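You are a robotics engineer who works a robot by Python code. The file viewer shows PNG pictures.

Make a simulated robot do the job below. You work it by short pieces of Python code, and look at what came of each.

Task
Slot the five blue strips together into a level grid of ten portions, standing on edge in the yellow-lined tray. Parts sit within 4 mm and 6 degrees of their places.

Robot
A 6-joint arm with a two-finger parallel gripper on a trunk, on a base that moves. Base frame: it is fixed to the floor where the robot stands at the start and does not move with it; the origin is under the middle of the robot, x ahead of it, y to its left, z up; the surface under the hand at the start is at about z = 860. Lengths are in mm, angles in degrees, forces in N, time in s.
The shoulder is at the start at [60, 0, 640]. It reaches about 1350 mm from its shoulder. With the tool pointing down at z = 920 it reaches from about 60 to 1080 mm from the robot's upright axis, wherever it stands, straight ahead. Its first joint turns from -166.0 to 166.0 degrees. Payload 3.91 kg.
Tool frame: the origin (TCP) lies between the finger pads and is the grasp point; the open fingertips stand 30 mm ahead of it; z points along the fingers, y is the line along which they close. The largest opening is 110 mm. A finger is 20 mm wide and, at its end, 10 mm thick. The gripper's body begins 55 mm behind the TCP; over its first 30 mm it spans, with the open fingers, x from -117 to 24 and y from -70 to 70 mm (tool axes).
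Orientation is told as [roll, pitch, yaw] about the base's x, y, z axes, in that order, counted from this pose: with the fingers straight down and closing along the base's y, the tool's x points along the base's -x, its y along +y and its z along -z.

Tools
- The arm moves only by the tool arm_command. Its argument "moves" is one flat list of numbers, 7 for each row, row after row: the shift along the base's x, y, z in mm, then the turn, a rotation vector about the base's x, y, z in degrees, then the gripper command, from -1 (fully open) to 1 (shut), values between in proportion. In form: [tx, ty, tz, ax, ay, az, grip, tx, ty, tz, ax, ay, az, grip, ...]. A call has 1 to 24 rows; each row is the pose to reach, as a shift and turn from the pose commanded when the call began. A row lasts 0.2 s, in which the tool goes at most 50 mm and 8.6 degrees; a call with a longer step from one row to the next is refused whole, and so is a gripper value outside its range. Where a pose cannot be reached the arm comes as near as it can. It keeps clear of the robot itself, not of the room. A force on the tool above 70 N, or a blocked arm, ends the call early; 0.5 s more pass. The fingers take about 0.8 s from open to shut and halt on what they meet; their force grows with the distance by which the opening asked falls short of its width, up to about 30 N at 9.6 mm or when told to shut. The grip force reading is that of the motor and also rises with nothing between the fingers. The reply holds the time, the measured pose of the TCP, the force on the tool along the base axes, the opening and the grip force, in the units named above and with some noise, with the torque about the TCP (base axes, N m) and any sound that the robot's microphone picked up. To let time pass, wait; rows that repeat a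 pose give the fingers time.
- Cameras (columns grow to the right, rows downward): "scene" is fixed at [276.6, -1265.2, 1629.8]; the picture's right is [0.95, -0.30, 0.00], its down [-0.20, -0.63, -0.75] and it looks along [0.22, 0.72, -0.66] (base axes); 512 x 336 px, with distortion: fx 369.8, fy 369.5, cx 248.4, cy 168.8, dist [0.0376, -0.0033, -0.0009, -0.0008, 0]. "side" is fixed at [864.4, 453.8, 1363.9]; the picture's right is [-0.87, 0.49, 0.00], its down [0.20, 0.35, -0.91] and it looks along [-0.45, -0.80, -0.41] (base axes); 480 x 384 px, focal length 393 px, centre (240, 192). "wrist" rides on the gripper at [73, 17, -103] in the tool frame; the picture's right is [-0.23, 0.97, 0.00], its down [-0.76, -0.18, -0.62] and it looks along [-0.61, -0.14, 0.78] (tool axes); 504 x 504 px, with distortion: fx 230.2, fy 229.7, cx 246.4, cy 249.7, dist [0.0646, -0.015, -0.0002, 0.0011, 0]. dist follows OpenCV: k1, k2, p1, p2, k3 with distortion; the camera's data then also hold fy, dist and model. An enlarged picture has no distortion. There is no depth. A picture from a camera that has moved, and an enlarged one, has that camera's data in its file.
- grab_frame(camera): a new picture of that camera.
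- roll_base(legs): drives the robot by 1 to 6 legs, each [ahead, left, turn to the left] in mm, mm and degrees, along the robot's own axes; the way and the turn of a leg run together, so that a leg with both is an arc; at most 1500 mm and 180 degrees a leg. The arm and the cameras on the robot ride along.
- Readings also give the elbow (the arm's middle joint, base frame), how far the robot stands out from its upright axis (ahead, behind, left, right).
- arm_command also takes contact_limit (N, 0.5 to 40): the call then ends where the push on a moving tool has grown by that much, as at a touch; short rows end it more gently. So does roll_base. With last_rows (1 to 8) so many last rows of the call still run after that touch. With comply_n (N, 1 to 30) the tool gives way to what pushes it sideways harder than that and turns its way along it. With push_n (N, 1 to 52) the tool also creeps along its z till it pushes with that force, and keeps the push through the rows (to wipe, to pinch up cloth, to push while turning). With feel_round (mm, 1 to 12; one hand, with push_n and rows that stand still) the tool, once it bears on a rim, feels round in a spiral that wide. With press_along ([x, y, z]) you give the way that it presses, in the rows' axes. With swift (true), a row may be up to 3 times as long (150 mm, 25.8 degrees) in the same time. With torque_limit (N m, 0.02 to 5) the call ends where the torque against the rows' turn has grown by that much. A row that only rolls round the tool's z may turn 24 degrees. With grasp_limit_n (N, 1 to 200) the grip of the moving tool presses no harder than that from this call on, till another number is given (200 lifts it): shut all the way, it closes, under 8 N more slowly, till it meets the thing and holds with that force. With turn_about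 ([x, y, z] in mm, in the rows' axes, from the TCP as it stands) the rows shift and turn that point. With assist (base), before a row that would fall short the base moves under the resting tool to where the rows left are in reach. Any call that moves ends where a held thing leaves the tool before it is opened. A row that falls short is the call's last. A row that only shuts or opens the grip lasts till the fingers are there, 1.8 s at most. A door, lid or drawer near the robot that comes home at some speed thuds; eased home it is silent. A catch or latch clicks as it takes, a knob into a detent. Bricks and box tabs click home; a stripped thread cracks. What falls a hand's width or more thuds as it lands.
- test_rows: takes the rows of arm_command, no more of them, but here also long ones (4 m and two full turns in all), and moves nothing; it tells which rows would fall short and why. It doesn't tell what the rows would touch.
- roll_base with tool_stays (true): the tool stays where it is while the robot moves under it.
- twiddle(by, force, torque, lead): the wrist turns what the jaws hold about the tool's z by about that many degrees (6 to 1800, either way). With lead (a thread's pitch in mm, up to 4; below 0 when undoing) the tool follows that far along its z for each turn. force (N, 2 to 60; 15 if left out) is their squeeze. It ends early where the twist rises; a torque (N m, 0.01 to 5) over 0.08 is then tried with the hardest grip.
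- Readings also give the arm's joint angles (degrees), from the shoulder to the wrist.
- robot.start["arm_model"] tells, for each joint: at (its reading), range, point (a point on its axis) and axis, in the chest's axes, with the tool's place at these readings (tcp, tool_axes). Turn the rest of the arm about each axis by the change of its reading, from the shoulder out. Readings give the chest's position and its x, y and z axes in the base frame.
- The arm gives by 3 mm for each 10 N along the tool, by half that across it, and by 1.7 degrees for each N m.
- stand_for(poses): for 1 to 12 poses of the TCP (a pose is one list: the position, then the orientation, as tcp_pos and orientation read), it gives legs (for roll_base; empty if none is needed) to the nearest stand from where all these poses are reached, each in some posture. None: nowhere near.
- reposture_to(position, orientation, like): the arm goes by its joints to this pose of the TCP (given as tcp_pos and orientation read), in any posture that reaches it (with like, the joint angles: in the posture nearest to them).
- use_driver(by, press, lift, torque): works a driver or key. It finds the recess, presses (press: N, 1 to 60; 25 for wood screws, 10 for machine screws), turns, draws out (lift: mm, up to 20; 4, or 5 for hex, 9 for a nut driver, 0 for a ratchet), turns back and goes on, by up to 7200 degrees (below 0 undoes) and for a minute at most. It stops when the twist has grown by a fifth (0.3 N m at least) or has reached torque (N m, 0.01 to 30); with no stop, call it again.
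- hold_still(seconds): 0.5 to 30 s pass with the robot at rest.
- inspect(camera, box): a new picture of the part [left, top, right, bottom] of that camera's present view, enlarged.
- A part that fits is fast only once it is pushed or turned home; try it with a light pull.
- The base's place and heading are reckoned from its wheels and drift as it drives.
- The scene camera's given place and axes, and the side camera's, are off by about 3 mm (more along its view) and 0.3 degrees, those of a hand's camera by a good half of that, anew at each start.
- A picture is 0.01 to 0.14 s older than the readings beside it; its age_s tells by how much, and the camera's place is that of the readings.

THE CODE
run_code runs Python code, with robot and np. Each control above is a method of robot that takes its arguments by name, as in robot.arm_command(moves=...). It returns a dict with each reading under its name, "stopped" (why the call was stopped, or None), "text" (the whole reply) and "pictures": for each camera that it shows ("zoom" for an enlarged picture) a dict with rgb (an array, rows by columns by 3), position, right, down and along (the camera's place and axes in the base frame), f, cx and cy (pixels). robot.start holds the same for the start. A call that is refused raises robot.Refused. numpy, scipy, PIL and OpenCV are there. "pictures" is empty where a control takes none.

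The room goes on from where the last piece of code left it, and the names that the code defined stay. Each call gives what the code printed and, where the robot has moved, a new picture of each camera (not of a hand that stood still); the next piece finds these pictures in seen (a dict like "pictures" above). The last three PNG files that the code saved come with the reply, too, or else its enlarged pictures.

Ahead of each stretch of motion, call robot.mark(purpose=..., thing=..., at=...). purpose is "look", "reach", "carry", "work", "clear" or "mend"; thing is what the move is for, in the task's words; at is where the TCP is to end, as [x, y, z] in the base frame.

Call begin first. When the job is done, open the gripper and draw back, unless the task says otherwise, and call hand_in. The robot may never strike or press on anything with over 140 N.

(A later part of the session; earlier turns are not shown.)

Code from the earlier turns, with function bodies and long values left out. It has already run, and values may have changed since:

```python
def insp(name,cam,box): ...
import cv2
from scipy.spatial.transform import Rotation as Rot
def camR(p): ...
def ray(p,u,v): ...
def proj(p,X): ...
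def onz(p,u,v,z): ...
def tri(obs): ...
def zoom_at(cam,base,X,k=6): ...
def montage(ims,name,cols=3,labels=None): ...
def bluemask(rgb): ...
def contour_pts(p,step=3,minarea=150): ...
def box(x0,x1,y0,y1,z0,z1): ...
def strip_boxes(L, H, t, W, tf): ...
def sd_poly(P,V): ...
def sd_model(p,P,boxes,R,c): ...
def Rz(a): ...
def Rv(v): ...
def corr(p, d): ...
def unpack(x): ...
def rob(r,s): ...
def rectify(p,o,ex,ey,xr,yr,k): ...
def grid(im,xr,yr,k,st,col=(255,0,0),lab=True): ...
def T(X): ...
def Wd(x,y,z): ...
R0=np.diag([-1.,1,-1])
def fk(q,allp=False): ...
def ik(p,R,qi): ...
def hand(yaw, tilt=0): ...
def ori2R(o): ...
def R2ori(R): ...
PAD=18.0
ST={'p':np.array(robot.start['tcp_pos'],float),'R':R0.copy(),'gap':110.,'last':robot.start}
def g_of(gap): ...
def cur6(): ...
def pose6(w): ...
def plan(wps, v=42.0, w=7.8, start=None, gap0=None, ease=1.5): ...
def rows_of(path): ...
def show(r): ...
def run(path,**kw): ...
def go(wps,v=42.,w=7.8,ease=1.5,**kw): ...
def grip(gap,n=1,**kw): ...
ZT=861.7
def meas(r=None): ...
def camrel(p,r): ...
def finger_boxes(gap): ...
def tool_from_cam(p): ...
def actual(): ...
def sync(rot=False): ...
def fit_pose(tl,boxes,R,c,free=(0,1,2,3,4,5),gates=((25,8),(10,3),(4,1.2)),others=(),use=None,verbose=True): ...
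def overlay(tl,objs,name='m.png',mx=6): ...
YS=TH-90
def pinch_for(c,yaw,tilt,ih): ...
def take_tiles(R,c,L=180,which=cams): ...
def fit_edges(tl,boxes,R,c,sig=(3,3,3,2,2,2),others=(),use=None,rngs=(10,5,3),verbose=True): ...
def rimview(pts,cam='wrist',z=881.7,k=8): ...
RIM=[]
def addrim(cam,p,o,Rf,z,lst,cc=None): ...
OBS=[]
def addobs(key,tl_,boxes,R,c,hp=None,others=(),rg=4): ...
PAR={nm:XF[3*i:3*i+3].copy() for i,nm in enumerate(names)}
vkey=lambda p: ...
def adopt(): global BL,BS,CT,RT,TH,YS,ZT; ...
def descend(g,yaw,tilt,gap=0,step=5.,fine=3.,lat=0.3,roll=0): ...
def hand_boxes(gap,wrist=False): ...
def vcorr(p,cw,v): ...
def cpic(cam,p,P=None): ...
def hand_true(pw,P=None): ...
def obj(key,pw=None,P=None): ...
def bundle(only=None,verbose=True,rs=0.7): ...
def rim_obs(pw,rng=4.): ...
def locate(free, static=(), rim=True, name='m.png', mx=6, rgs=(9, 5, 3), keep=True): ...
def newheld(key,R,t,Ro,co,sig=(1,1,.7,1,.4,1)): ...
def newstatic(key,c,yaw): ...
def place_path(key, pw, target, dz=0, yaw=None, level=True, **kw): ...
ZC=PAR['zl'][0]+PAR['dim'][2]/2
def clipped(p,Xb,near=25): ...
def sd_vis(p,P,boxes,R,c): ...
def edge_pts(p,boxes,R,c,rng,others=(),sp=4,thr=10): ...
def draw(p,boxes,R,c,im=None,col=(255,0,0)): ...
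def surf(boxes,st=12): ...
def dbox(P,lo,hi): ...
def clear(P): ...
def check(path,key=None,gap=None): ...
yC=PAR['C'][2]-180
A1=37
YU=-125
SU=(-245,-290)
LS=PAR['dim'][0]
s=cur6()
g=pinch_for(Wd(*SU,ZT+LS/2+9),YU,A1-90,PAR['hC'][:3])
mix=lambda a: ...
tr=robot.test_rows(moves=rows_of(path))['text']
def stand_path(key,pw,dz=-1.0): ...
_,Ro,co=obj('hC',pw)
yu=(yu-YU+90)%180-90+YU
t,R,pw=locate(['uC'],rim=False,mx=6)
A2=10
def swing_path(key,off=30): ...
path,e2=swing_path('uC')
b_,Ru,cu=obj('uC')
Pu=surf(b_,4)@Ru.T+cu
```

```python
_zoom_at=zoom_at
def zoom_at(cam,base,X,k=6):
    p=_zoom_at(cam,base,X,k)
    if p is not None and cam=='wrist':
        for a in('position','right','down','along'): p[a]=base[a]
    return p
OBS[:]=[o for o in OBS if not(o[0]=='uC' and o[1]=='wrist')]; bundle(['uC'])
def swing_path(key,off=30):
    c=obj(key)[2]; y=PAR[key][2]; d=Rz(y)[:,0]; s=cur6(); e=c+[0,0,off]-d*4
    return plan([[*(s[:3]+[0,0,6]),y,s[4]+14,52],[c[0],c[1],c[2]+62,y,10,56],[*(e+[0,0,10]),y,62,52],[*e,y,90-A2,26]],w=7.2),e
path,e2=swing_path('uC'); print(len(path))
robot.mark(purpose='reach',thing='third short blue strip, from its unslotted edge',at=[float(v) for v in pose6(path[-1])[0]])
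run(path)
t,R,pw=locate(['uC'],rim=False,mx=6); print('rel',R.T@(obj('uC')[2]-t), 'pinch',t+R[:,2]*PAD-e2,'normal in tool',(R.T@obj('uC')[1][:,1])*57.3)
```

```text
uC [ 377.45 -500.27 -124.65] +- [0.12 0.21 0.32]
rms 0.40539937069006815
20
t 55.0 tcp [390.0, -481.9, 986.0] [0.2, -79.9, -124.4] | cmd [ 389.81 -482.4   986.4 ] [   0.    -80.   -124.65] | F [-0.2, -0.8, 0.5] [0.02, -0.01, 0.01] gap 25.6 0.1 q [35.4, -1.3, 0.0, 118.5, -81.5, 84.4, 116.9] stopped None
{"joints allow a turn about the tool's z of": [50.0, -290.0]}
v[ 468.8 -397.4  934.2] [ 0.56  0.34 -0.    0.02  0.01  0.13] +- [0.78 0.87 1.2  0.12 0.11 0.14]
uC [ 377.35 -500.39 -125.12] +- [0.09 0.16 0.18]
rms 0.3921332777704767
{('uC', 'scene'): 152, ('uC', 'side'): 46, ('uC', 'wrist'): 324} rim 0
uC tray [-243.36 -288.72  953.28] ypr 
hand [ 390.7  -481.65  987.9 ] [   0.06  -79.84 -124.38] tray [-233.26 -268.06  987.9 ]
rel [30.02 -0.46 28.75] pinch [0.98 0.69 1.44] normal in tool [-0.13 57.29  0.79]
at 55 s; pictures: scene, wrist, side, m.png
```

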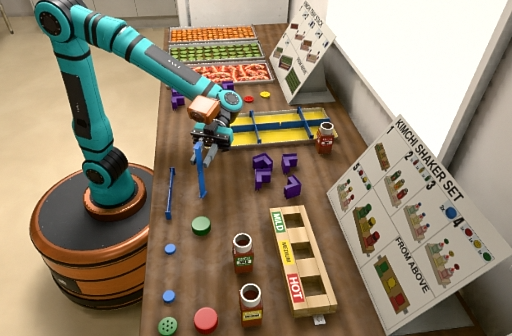

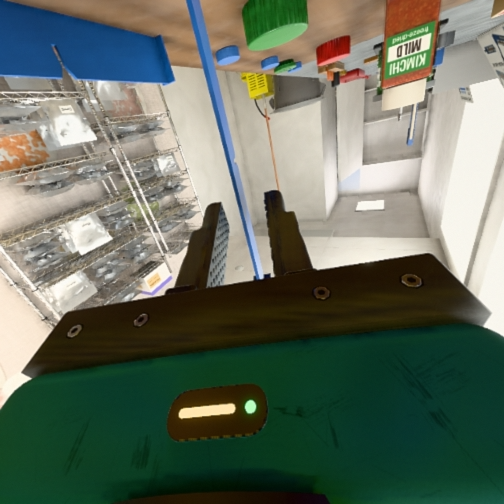

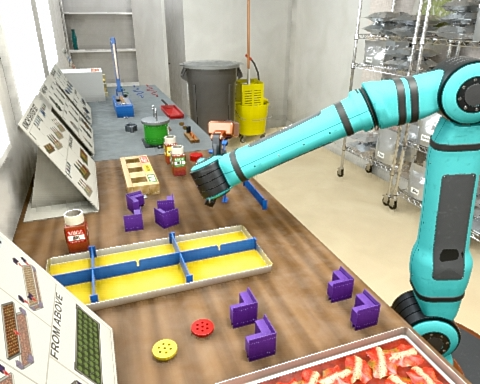

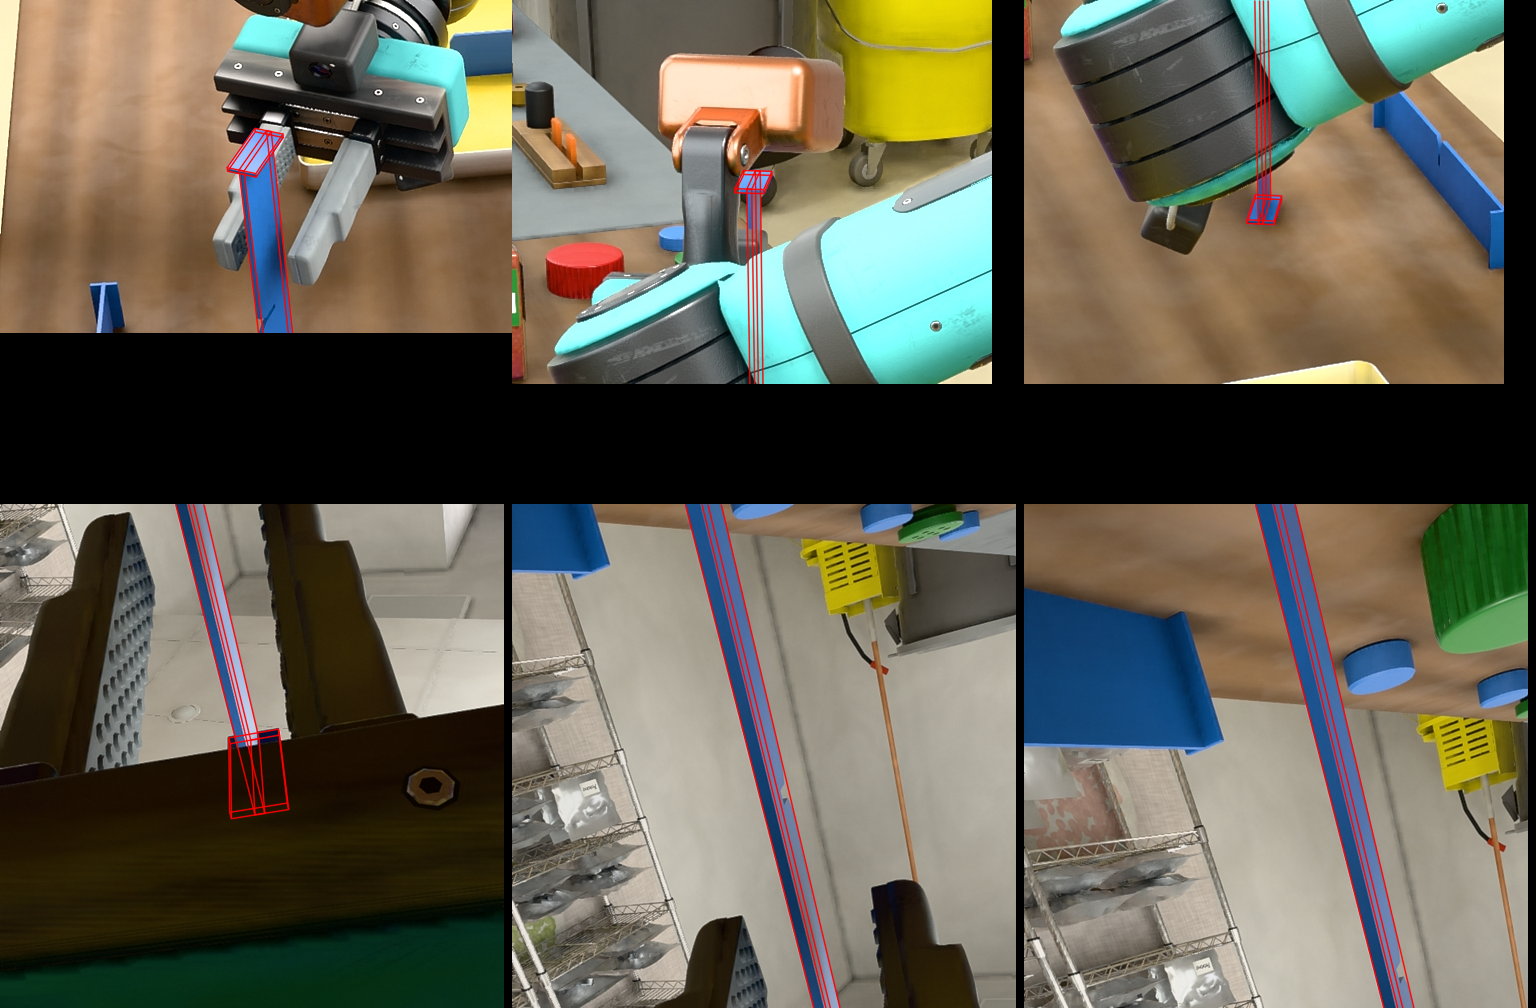

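```python
v_=PAR[vkey(pw)].copy(); grip(0); t,R,pw=actual(); PAR[vkey(pw)]=v_; t,R=hand_true(pw); newheld('hC2',R,t,*obj('uC')[1:],sig=(1.5,1,1.5,1,.6,1))
t,R,pw=locate(['hC2'],rim=False,mx=3,name=None)
ST['p']=t.copy(); s=cur6(); _,RtL,ctL=obj('tL'); slot1=ctL-RtL[:,0]*45; slot2=ctL+RtL[:,0]*135; print(T(slot1),T(slot2))
g=pinch_for(slot1+[0,0,39],YS,-A2,PAR['hC2'][:3])
path=plan([[*mix(.04),s[2]+28,YU+1,90-A2-8,0],[*mix(.5),1035,(YU+YS)/2,28,0],[*mix(.95),968,YS,-A2+2,0],[*g,YS,-A2,0]],w=7); check(path[1:],'hC2')
tr=robot.test_rows(moves=rows_of(path))['text']; print(tr)
if tr.startswith('every') and ST['last']['finger_gap']>0.3:
    robot.mark(purpose='carry',thing='third short blue strip',at=[float(v) for v in pose6([*(g-[0,0,39]),YS,-A2,0])[0]])
    run(path)
    t,R,pw=locate(['hC2'],['tL','tA2','tD2'],mx=9)
```

```text
t 55.7 tcp [389.6, -482.1, 986.1] [-0.4, -79.9, -124.1] | cmd [ 389.81 -482.4   986.4 ] [   0.    -80.   -124.65] | F [-0.6, -0.7, 0.1] [0.0, 0.03, -0.04] gap 1.0 30.4 q [35.4, -1.3, 0.0, 118.5, -81.5, 84.4, 116.8] stopped None
{'mean force': [0.57, -0.14, 0.38], "joints allow a turn about the tool's z of": [50.0, -290.0]}
v[ 468.3 -397.5  934.3] [ 0.34  0.11  0.04 -0.05 -0.07  0.05] +- [0.58 0.68 0.94 0.13 0.12 0.15]
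hC2 [30.21 -0.17 28.3   0.21 -0.01  0.09] +- [0.95 0.13 0.86 0.18 0.2  0.1 ]
rms 0.3854732501000139
{('hC2', 'scene'): 134, ('hC2', 'side'): 44, ('hC2', 'wrist'): 165} rim 0
hC2 tray [-243.52 -288.87  953.38] ypr [-37.73  89.93  77.51]
hand [ 390.04 -482.01  988.1 ] [   0.11  -79.87 -124.51] tray [-233.84 -268.51  988.1 ]
[ 44.78  -0.68 881.59] [-135.22   -0.32  881.59]
15 rows {'hand:hot': 55, 'hand:purple': 55, 'hand:tray': 14, 'hand:table': 48, 'held:purple': 40, 'held:tray': 9, 'held:table': 27}
q min [ 27.54  -2.67  86.27 -72.63  80.74  70.19] max [ 34.61  12.61 112.97   9.6   85.38 109.47] step [1.03 2.46 3.01 6.93 2.46 4.15]
every row is in reach
t 59.6 tcp [702.0, -297.8, 940.9] [0.1, 9.9, -99.5] | cmd [ 703.15 -297.46  943.22] [  0.    10.   -99.39] | F [-0.7, -1.5, -0.3] [0.01, -0.01, 0.0] gap 1.0 29.9 q [27.6, 11.9, 0.0, 89.6, 9.5, 81.3, 70.2] stopped None
{"joints allow a turn about the tool's z of": [100.0, -240.0]}
v[ 728.9 -246.4 1056.6] [-0.39  1.28  0.41 -0.07 -0.01 -0.01] +- [0.12 0.11 0.09 0.07 0.07 0.02]
hC2 [30.4  -0.21 28.09  0.27 -0.09  0.11] +- [0.2  0.04 0.17 0.13 0.14 0.06]
rms 0.28748884396627417
{('hC2', 'scene'): 34, ('hC2', 'side'): 51, ('hC2', 'wrist'): 219, ('tL', 'scene'): 0, ('tL', 'side'): 0, ('tL', 'wrist'): 305, ('tA2', 'scene'): 0, ('tA2', 'side'): 0, ('tA2', 'wrist'): 361, ('tD2', 'scene'): 0, ('tD2', 'side'): 0, ('tD2', 'wrist'): 284} rim 0
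hC2 tray [ 44.44   1.23 920.45] ypr [  89.87    0.31 -179.83]
tL tray [ -0.22  -0.59 881.59] ypr [179.89   0.     0.  ]
tA2 tray [-45.56  -0.88 881.59] ypr [-89.93   0.     0.  ]
tD2 tray [134.08  -1.07 881.59] ypr [-90.12   0.     0.  ]
hand [ 703.06 -295.63  942.87] [  0.11   9.93 -99.44] tray [ 44.57 -33.56 942.87]
at 60 s; pictures: scene, wrist, side, m.png
```

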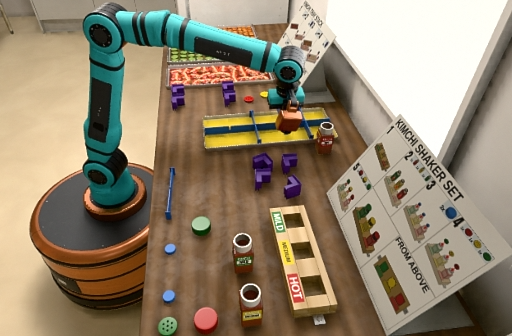

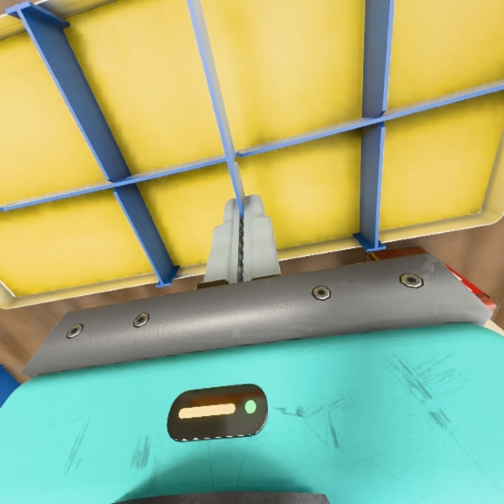

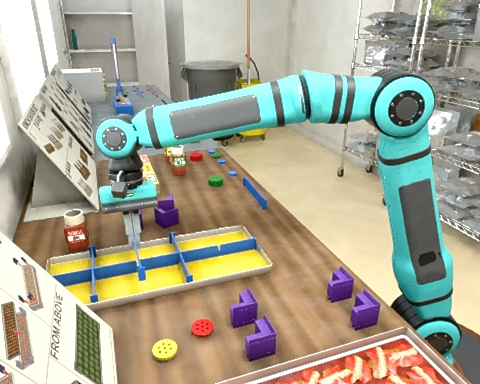

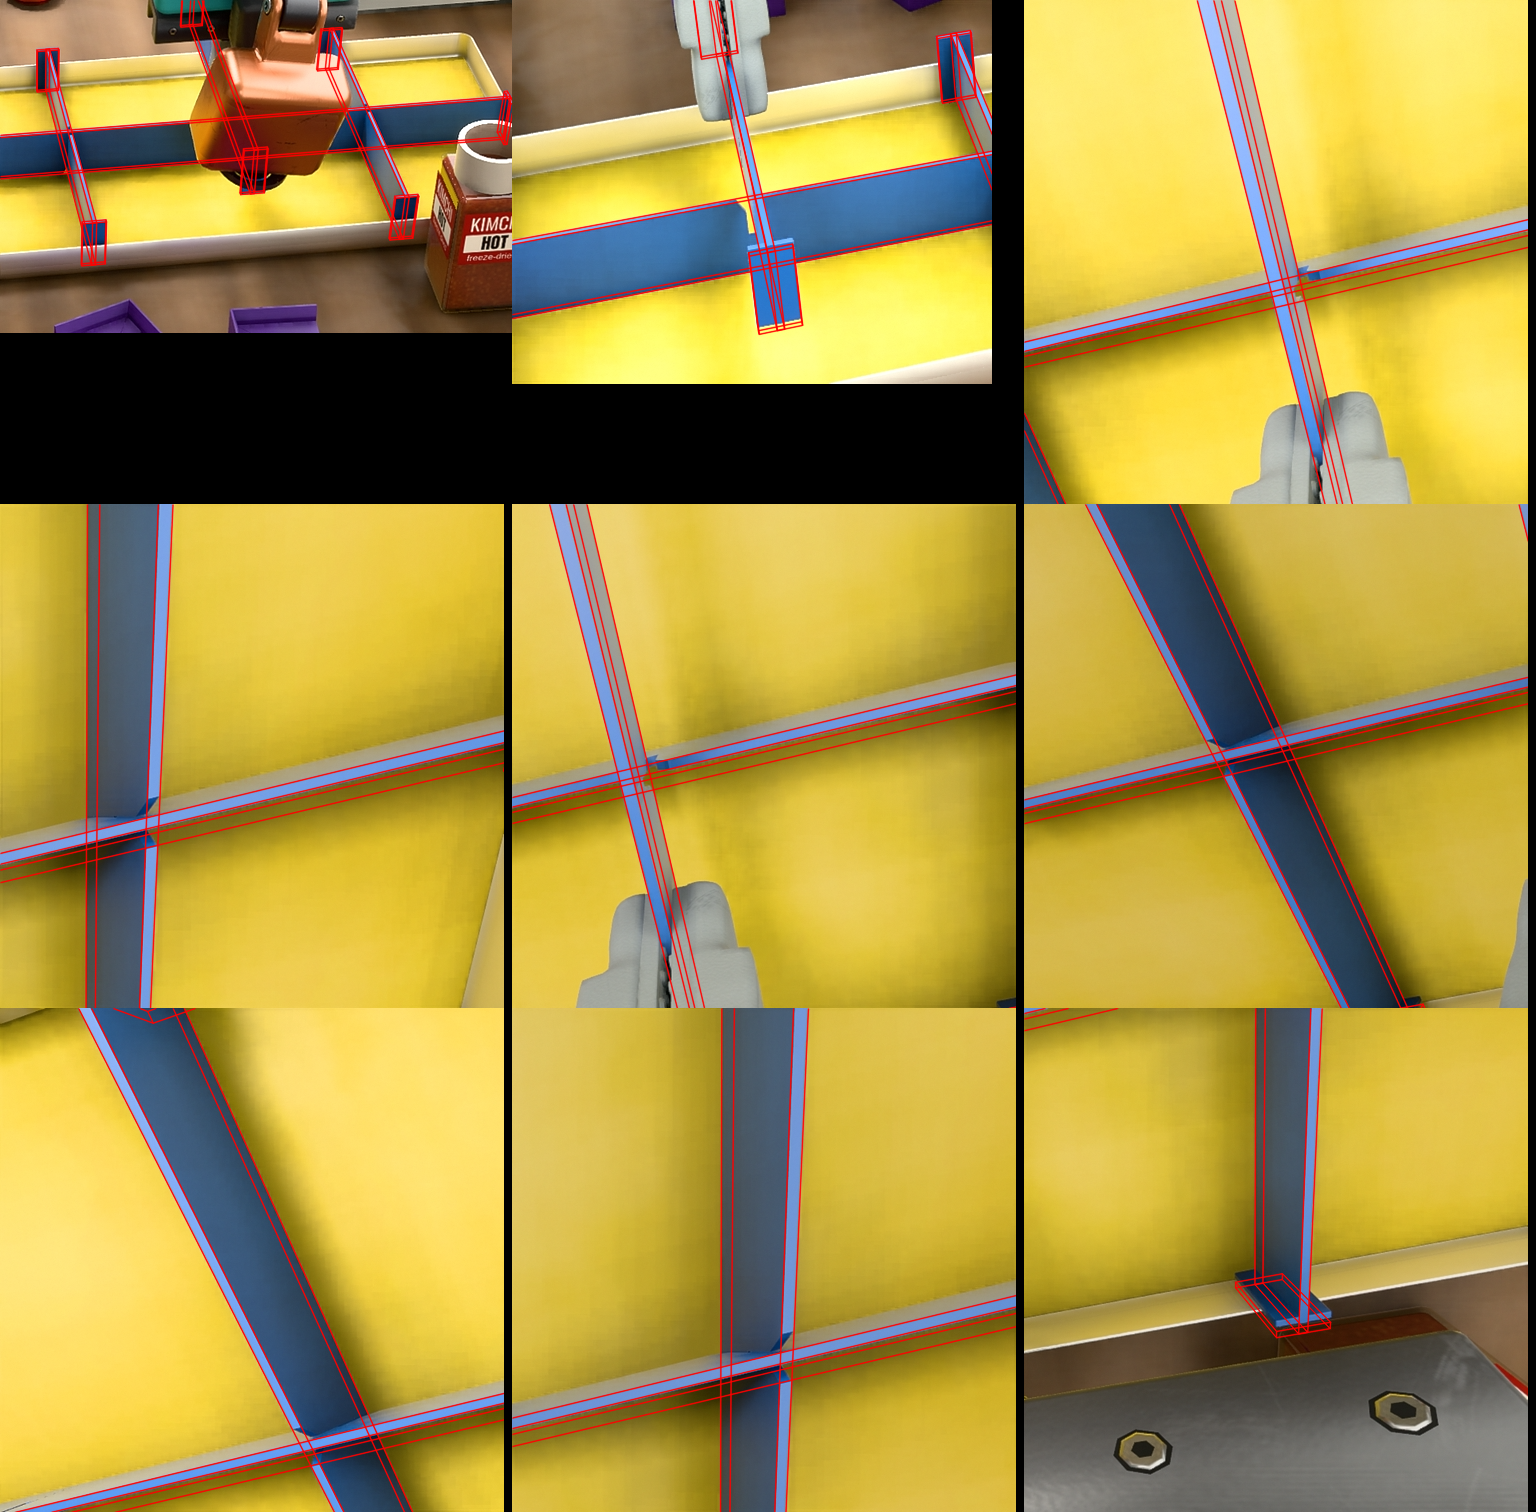

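```python
vk=vkey(pw); OBS[:]=[o for o in OBS if not(vkey(o[2])==vk or (o[4] and vkey(o[4])==vk))]; RIM[:]=[o for o in RIM if vkey(o[1])!=vk]; PAR[vk]=np.zeros(6)
_edge=edge_pts
def edge_pts(p,*a,**k):
    if 'br' not in p['cache']:
        f=p['rgb'].astype(np.float32); I=(f[...,2]-f[...,0])/(f.sum(2)+120)*400
        if f.shape[0]==504 and np.mean(I<-85)>0.25: I=np.minimum(I,-12)
        p['cache']['br']=cv2.GaussianBlur(I,(0,0),0.9)
    return _edge(p,*a,**k)
t,R,pw=locate(['hC2'],['tL','tA2','tD2'],mx=9)
```

```text
v[ 728.9 -246.4 1056.6] [-0.86 -1.68  0.3  -0.12  0.02  0.  ] +- [0.11 0.08 0.09 0.06 0.07 0.02]
hC2 [30.25 -0.24 28.    0.16  0.17  0.1 ] +- [0.19 0.05 0.18 0.13 0.14 0.06]
rms 0.33565095872361805
{('hC2', 'scene'): 9, ('hC2', 'side'): 76, ('hC2', 'wrist'): 219, ('tL', 'scene'): 0, ('tL', 'side'): 0, ('tL', 'wrist'): 548, ('tA2', 'scene'): 0, ('tA2', 'side'): 0, ('tA2', 'wrist'): 410, ('tD2', 'scene'): 0, ('tD2', 'side'): 0, ('tD2', 'wrist'): 307} rim 0
hC2 tray [ 44.41  -1.95 920.37] ypr [  89.87    0.09 -179.92]
tL tray [ -0.22  -0.59 881.59] ypr [179.89   0.     0.  ]
tA2 tray [-45.56  -0.88 881.59] ypr [-89.93   0.     0.  ]
tD2 tray [134.08  -1.07 881.59] ypr [-90.12   0.     0.  ]
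hand [ 702.58 -298.59  942.76] [  0.09   9.88 -99.43] tray [ 44.58 -36.56 942.76]
at 60 s; pictures: m.png
```

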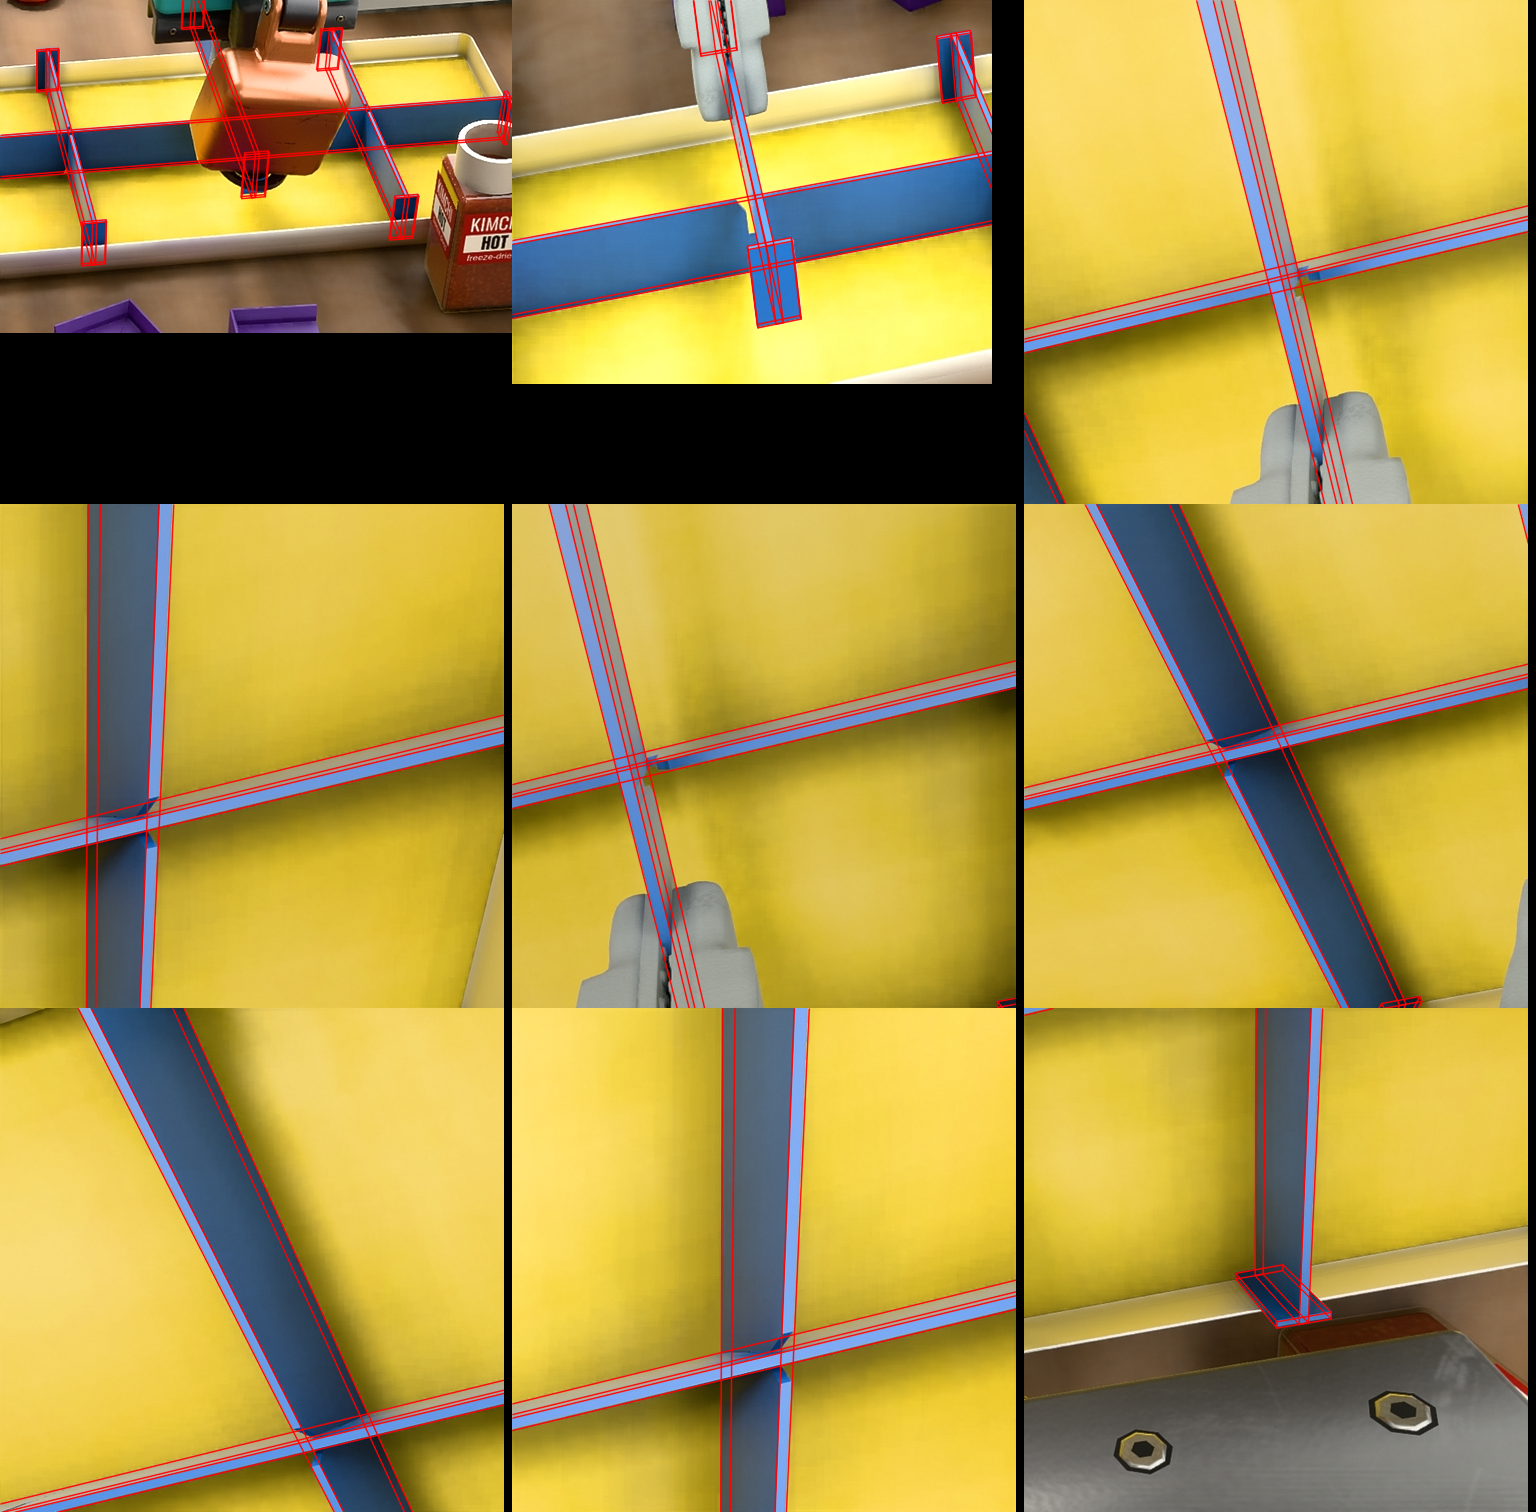

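```python
r=run(place_path('hC2',pw,Wd(44.5,-0.6,ZC),dz=-1.5,step=3.5,lat=0.2),contact_limit=4)
t,R,pw=locate(['hC2'],['tL','tA2','tD2'],mx=6,keep=False)
```

```text
shift [  0.09   1.35 -40.28] turn [0. 0. 0.]
t 62.8 tcp [701.8, -295.7, 901.3] [0.1, 10.1, -99.5] | cmd [ 702.89 -297.27  902.49] [  0.09   9.88 -99.43] | F [-1.4, -3.4, 1.4] [0.02, 0.0, 0.02] gap 1.0 29.8 q [27.5, 12.5, 0.0, 93.0, 9.8, 77.5, 69.5] stopped None
{"joints allow a turn about the tool's z of": [100.0, -240.0]}
v[ 728.4 -247.5 1016.3] [-0.78 -0.53  0.68 -0.02 -0.12 -0.23] +- [0.12 0.05 0.1  0.08 0.09 0.03]
hC2 [30.31 -0.27 28.1   0.03  0.03  0.07] +- [0.2  0.04 0.18 0.11 0.14 0.05]
rms 0.36282526866668297
{('hC2', 'scene'): 0, ('hC2', 'side'): 57, ('hC2', 'wrist'): 212, ('tL', 'scene'): 0, ('tL', 'side'): 0, ('tL', 'wrist'): 371, ('tA2', 'scene'): 0, ('tA2', 'side'): 0, ('tA2', 'wrist'): 269, ('tD2', 'scene'): 0, ('tD2', 'side'): 0, ('tD2', 'wrist'): 214} rim 0
hC2 tray [ 43.96  -1.61 880.42] ypr [ 89.69   0.01 179.91]
tL tray [ -0.22  -0.59 881.59] ypr [179.89   0.     0.  ]
tA2 tray [-45.56  -0.88 881.59] ypr [-89.93   0.     0.  ]
tD2 tray [134.08  -1.07 881.59] ypr [-90.12   0.     0.  ]
hand [ 702.07 -298.32  902.77] [  0.13  10.1  -99.62] tray [ 44.03 -36.38 902.77]
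at 63 s; pictures: scene, wrist, side, m.png
```

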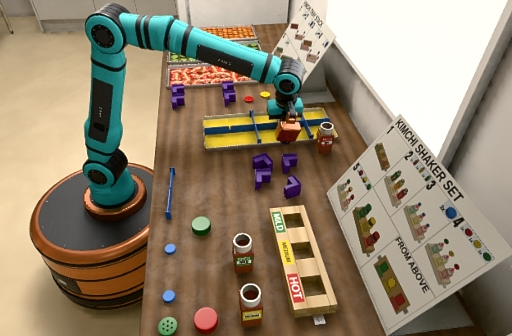

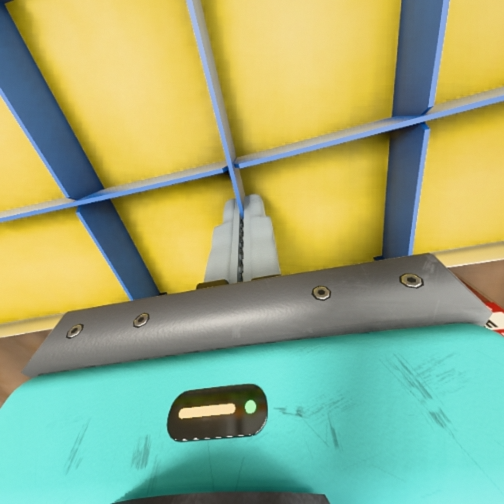

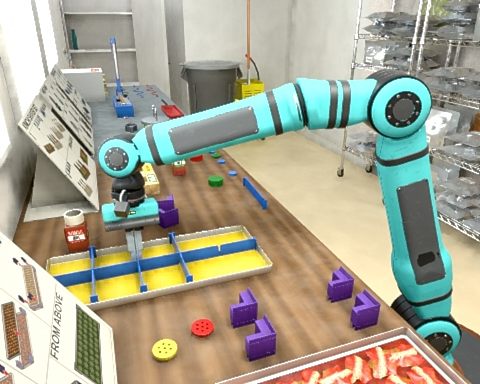

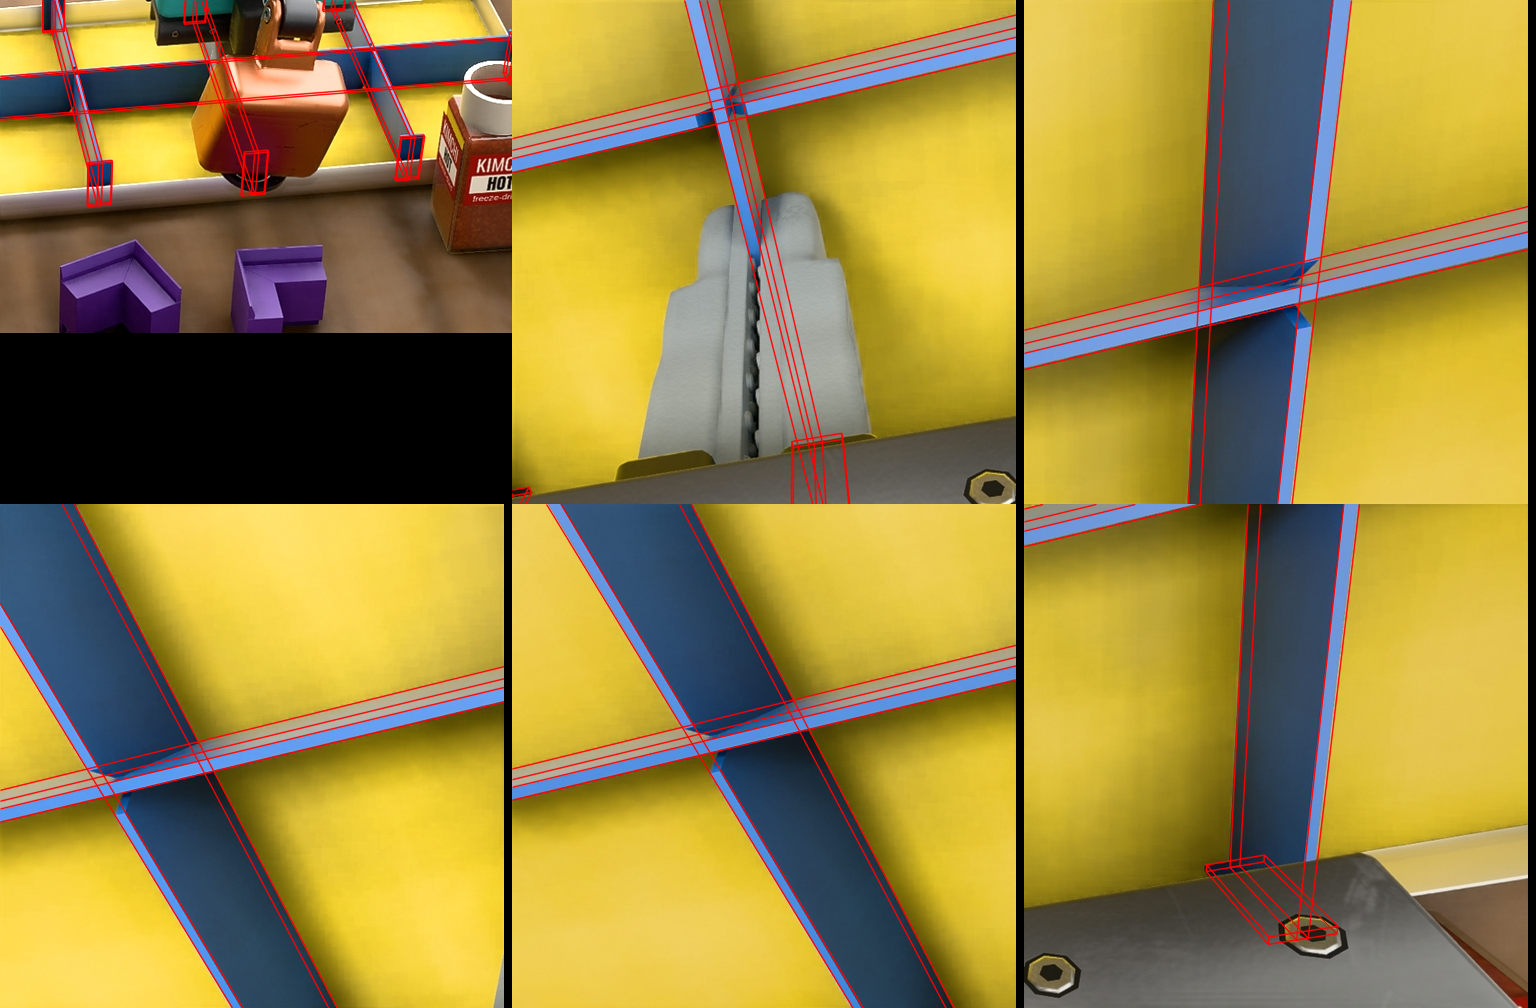

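```python
newstatic('tC',obj('hC2',pw)[2],YS); ST['p']=t.copy(); s=cur6()
robot.mark(purpose='clear',thing='third short blue strip',at=[float(s[0]),float(s[1]),950.])
grip(20)
_,RB,cB=obj('B'); gB=cB+RB[:,0]*35; yB=PAR['B'][2]-180
path=plan([[s[0],s[1],928,YS,-A2,20],[*Wd(-150,-135,985),YS-1,15,20],[gB[0],gB[1],925,yB,A1,20]]); check(path[2:])
tr=robot.test_rows(moves=rows_of(path))['text']; print(tr)
robot.mark(purpose='reach',thing='fourth short blue strip',at=[float(v) for v in pose6([gB[0],gB[1],ZT+21,yB,A1,0])[0]])
run(path)
t,R,pw=locate(['B'],rim=False,mx=3); print('rel',R.T@(obj('B')[2]-t))
for k,k0 in(('tL3','tL'),('tA3','tA2'),('tD3','tD2')): newstatic(k,obj(k0)[2],PAR[k0][2])
t,R,pw=locate(['tL3','tA3','tD3','tC'],rim=False,name='m2.png',mx=3)
```

```text
t 63.4 tcp [703.0, -296.8, 902.0] [0.0, 10.2, -99.4] | cmd [ 702.07 -298.32  902.77] [  0.09   9.88 -99.43] | F [0.3, 0.6, 0.6] [-0.02, -0.01, 0.01] gap 20.0 0.0 q [27.5, 12.5, 0.0, 93.1, 9.9, 77.5, 69.5] stopped None
{'mean force': [-0.3, -1.06, 0.65], "joints allow a turn about the tool's z of": [100.0, -240.0]}
12 rows {'hand:purple': 68, 'hand:tray': 43, 'hand:table': 45}
q min [ 28.51 -16.75  90.02 -36.13  53.92  67.81] max [ 49.74   9.26 124.08   5.47  82.61  70.24] step [3.02 3.21 3.76 4.29 4.42 0.73]
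every row is in reach
t 66.9 tcp [297.4, -430.6, 939.0] [0.2, -36.8, -102.1] | cmd [ 297.81 -432.93  939.38] [   0.   -37.  -102.1] | F [0.0, -0.5, -0.1] [-0.01, 0.0, -0.02] gap 20.0 0.0 q [49.8, -17.4, 0.0, 124.4, -35.7, 54.0, 68.9] stopped None
{"joints allow a turn about the tool's z of": [100.0, -240.0]}
v[ 338.4 -315.6  978.7] [ 0.94 -1.46  0.75 -0.1   0.03 -0.07] +- [0.27 0.5  0.55 0.13 0.13 0.08]
B [ 288.2  -477.68   77.9 ] +- [0.06 0.14 0.04]
rms 0.40823857847666595
{('B', 'scene'): 242, ('B', 'side'): 122, ('B', 'wrist'): 187} rim 0
B tray [-335.02 -280.86  877.64] ypr [87.29  0.    0.  ]
hand [ 297.74 -430.98  940.48] [   0.07  -36.8  -102.13] tray [-333.24 -233.22  940.48]
rel [-0.52  0.4  78.88]
v[ 338.4 -315.6  978.7] [ 0.94 -1.46  0.75 -0.1   0.03 -0.07] +- [0.26 0.49 0.55 0.13 0.13 0.07]
tL3 [ 664.24 -254.58  170.76] +- [0.11 0.05 0.02]
tA3 [ 619.63 -247.82  -99.32] +- [0.08 0.22 0.05]
tD3 [ 796.94 -276.67  -99.49] +- [0.08 0.2  0.06]
tC [ 708.5  -261.5   -99.45] +- [0.08 0.18 0.05]
rms 0.3552533708066031
{('tL3', 'scene'): 525, ('tL3', 'side'): 813, ('tL3', 'wrist'): 0, ('tA3', 'scene'): 190, ('tA3', 'side'): 157, ('tA3', 'wrist'): 0, ('tD3', 'scene'): 176, ('tD3', 'side'): 151, ('tD3', 'wrist'): 0, ('tC', 'scene'): 177, ('tC', 'side'): 169, ('tC', 'wrist'): 0} rim 0
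tL3 tray [ -0.43   0.61 881.59] ypr [-179.85    0.      0.  ]
tA3 tray [-45.54   0.   881.59] ypr [-89.93   0.     0.  ]
tD3 tray [134.1    0.47 881.59] ypr [-90.09   0.     0.  ]
tC tray [ 44.37   1.   881.59] ypr [-90.06   0.     0.  ]
hand [ 297.74 -430.98  940.48] [   0.07  -36.8  -102.13] tray [-333.24 -233.22  940.48]
at 67 s; pictures: scene, wrist, side, m.png, m2.png
```

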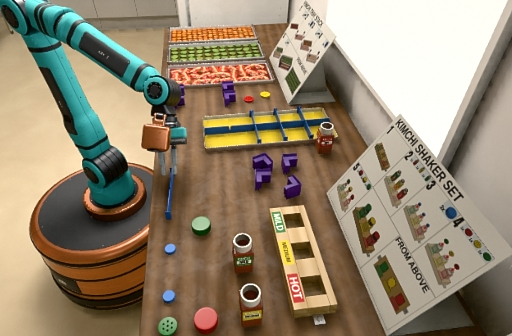

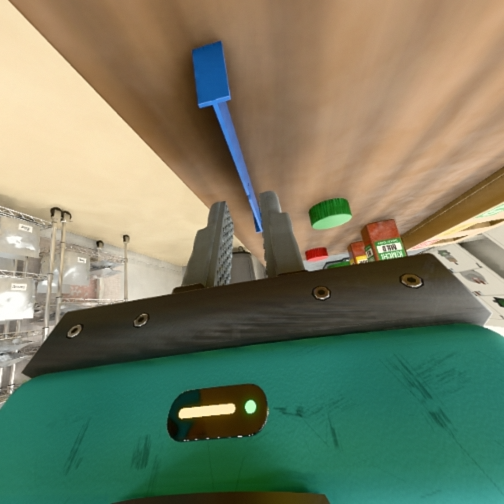

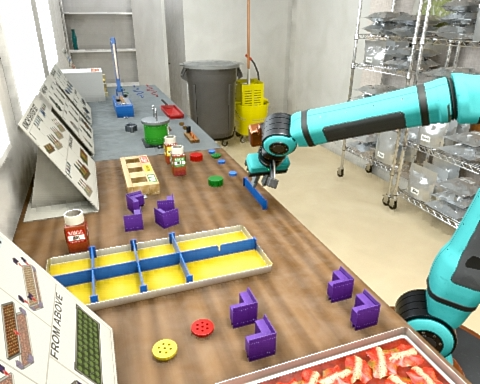

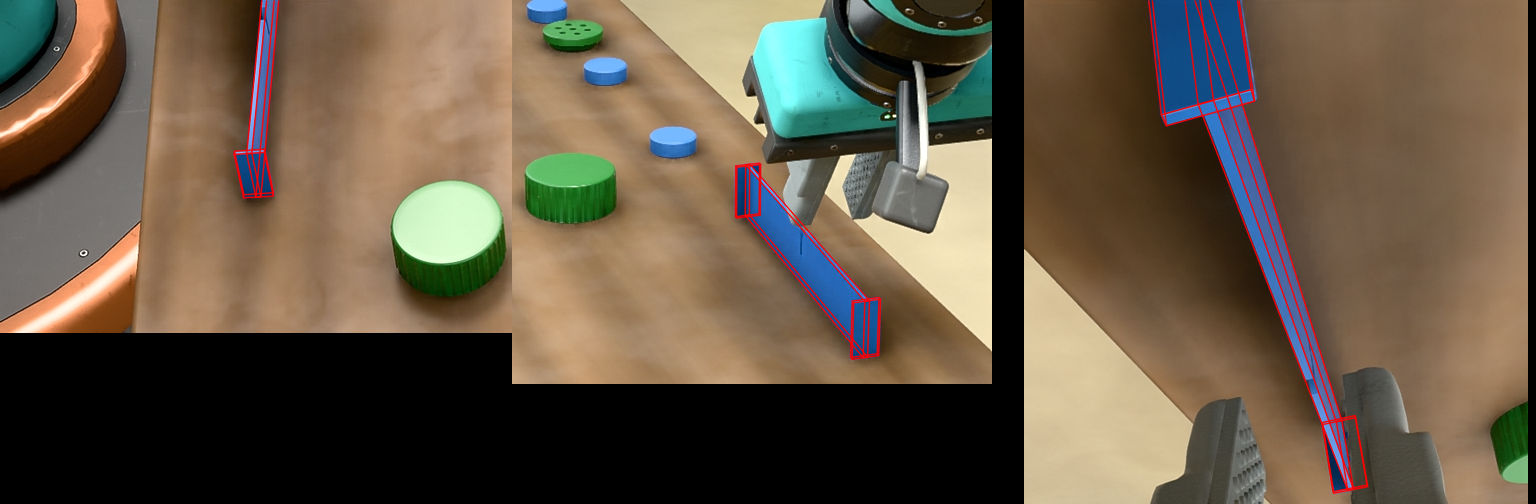

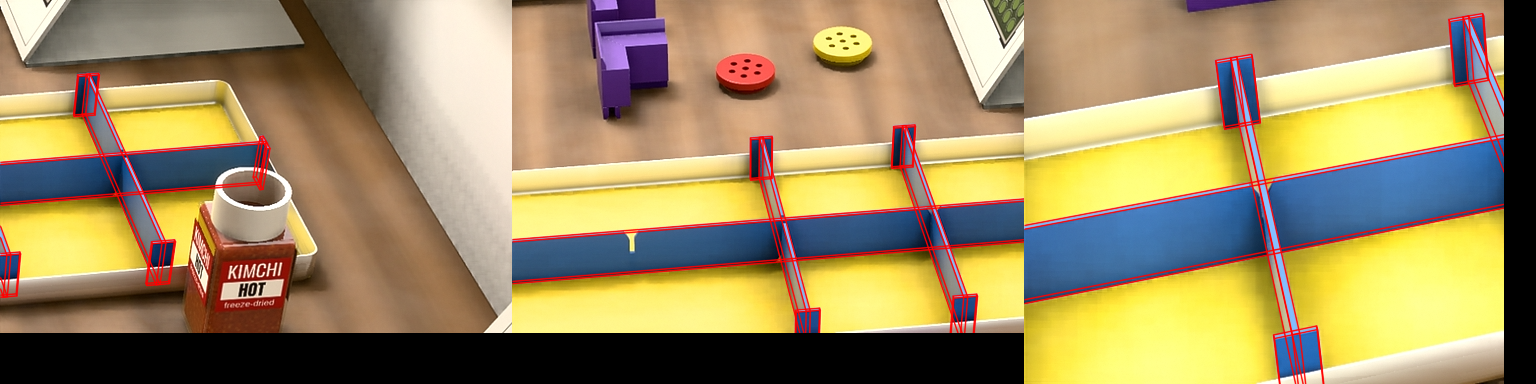

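```python
ST['p']=t.copy()
go([[gB[0],gB[1],ZT+21,yB,A1,20]],v=15)
t,R,pw=locate(['B'],rim=False,mx=3,name='m0.png'); rel=R.T@(obj('B')[2]-t); print('rel',rel)
nw=sum(len(o[3]) for o in OBS if o[0]=='B' and o[1]=='wrist' and vkey(o[2])==vkey(pw))
assert abs(rel[1])<2.5 and nw>60
grip(0); t,R,pw=actual(); newheld('hB',R,t,*obj('B')[1:],sig=(1.5,1,1.5,1,.6,1))
t,R,pw=locate(['hB'],rim=False,name=None)
assert ST['last']['finger_gap']>0.3
ST['p']=t.copy(); s=cur6(); g=pinch_for(Wd(-260,-285,ZT+LS/2+9),YU,A1-90,PAR['hB'][:3])
path=plan([[*mix(.06),ZT+62,yB,A1-6,0],[*mix(.5),ZT+143,(yB+YU)/2,A1-45,0],[*g,YU,A1-90,0]],w=7); check(path[2:],'hB')
tr=robot.test_rows(moves=rows_of(path))['text']; print(tr); assert tr.startswith('every')
robot.mark(purpose='carry',thing='fourth short blue strip, onto its end to turn it over',at=[float(v) for v in pose6([*(g-[0,0,9]),YU,A1-90,0])[0]])
run(path)
t,R,pw=locate(['hB'],rim=False,mx=6); _,Ro,co=obj('hB',pw); print('long axis',Ro[:,0]*57.3,'foot above table',co[2]-LS/2-ZT)
```

```text
t 68.4 tcp [298.4, -431.9, 896.1] [0.2, -36.8, -102.2] | cmd [ 297.81 -432.93  898.18] [   0.   -37.  -102.1] | F [0.1, 0.4, -1.6] [0.01, -0.03, 0.0] gap 20.0 0.1 q [49.9, -16.0, 0.0, 127.8, -38.0, 50.1, 72.6] stopped None
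{"joints allow a turn about the tool's z of": [100.0, -240.0]}
v[ 339.4 -318.6  937. ] [ 1.02 -1.45  0.08  0.   -0.03  0.02] +- [0.21 0.37 0.34 0.14 0.14 0.08]
B [ 288.21 -477.68   77.89] +- [0.04 0.1  0.03]
rms 0.4041892282348079
{('B', 'scene'): 247, ('B', 'side'): 32, ('B', 'wrist'): 163} rim 0
B tray [-335.02 -280.86  877.64] ypr [87.28  0.    0.  ]
hand [ 298.63 -433.94  898.23] [   0.14  -36.76 -102.18] tray [-331.88 -236.01  898.23]
rel [-23.7   -1.06  43.4 ]
t 68.9 tcp [298.4, -432.1, 896.1] [0.1, -36.8, -102.0] | cmd [ 297.81 -432.93  898.18] [   0.   -37.  -102.1] | F [1.0, 0.1, -1.0] [-0.04, -0.02, 0.01] gap 1.2 30.3 q [49.9, -15.9, 0.0, 127.8, -38.0, 50.1, 72.5] stopped None
{'mean force': [-0.04, -0.37, 0.4], "joints allow a turn about the tool's z of": [100.0, -240.0]}
v[ 339.5 -318.8  937. ] [ 1.   -1.56 -0.2  -0.02 -0.08 -0.04] +- [0.31 0.61 0.47 0.15 0.14 0.12]
hB [-23.92   0.05  43.1   -0.16  -0.11   0.18] +- [0.28 0.17 0.58 0.17 0.28 0.14]
rms 0.4839470777657327
{('hB', 'scene'): 191, ('hB', 'side'): 31, ('hB', 'wrist'): 100} rim 0
hB tray [-333.88 -281.15  877.61] ypr [87.17  0.11 -0.34]
hand [ 298.67 -434.21  897.85] [   0.13  -36.71 -102.25] tray [-331.79 -236.26  897.85]
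14 rows {'hand:green': 54, 'held:green': 51, 'held:table': 9}
q min [ 53.87 -13.37  94.89 -20.05  63.    50.3 ] max [ 72.99   8.42 115.87  41.78 109.16  56.27] step [1.77 2.04 4.39 5.9  6.   3.01]
every row is in reach
t 72.6 tcp [350.2, -508.7, 1005.8] [-0.4, 53.1, -125.3] | cmd [ 350.02 -510.38 1007.32] [   0.   53. -125.] | F [-0.6, 0.0, -0.5] [0.02, 0.02, -0.01] gap 1.1 30.1 q [73.1, 7.9, 0.0, 96.3, 41.7, 109.3, 54.0] stopped None
{"joints allow a turn about the tool's z of": [90.0, -200.0]}
v[ 343.  -551.1 1126.5] [ 0.86  1.87 -0.22 -0.04 -0.16  0.06] +- [0.17 0.29 0.23 0.12 0.08 0.14]
hB [-23.87   0.05  43.14  -0.08  -0.1    0.11] +- [0.16 0.06 0.17 0.12 0.12 0.1 ]
rms 0.47741304508211885
{('hB', 'scene'): 206, ('hB', 'side'): 187, ('hB', 'wrist'): 100} rim 0
hB tray [-258.95 -281.84  961.14] ypr [ 38.45 -89.73  25.95]
hand [ 351.56 -507.64 1006.12] [  -0.14   53.14 -124.97] tray [-267.62 -300.08 1006.12]
long axis [ 0.24  0.13 57.3 ] foot above table 7.865337762709942
at 73 s; pictures: scene, wrist, side, m0.png, m.png
```

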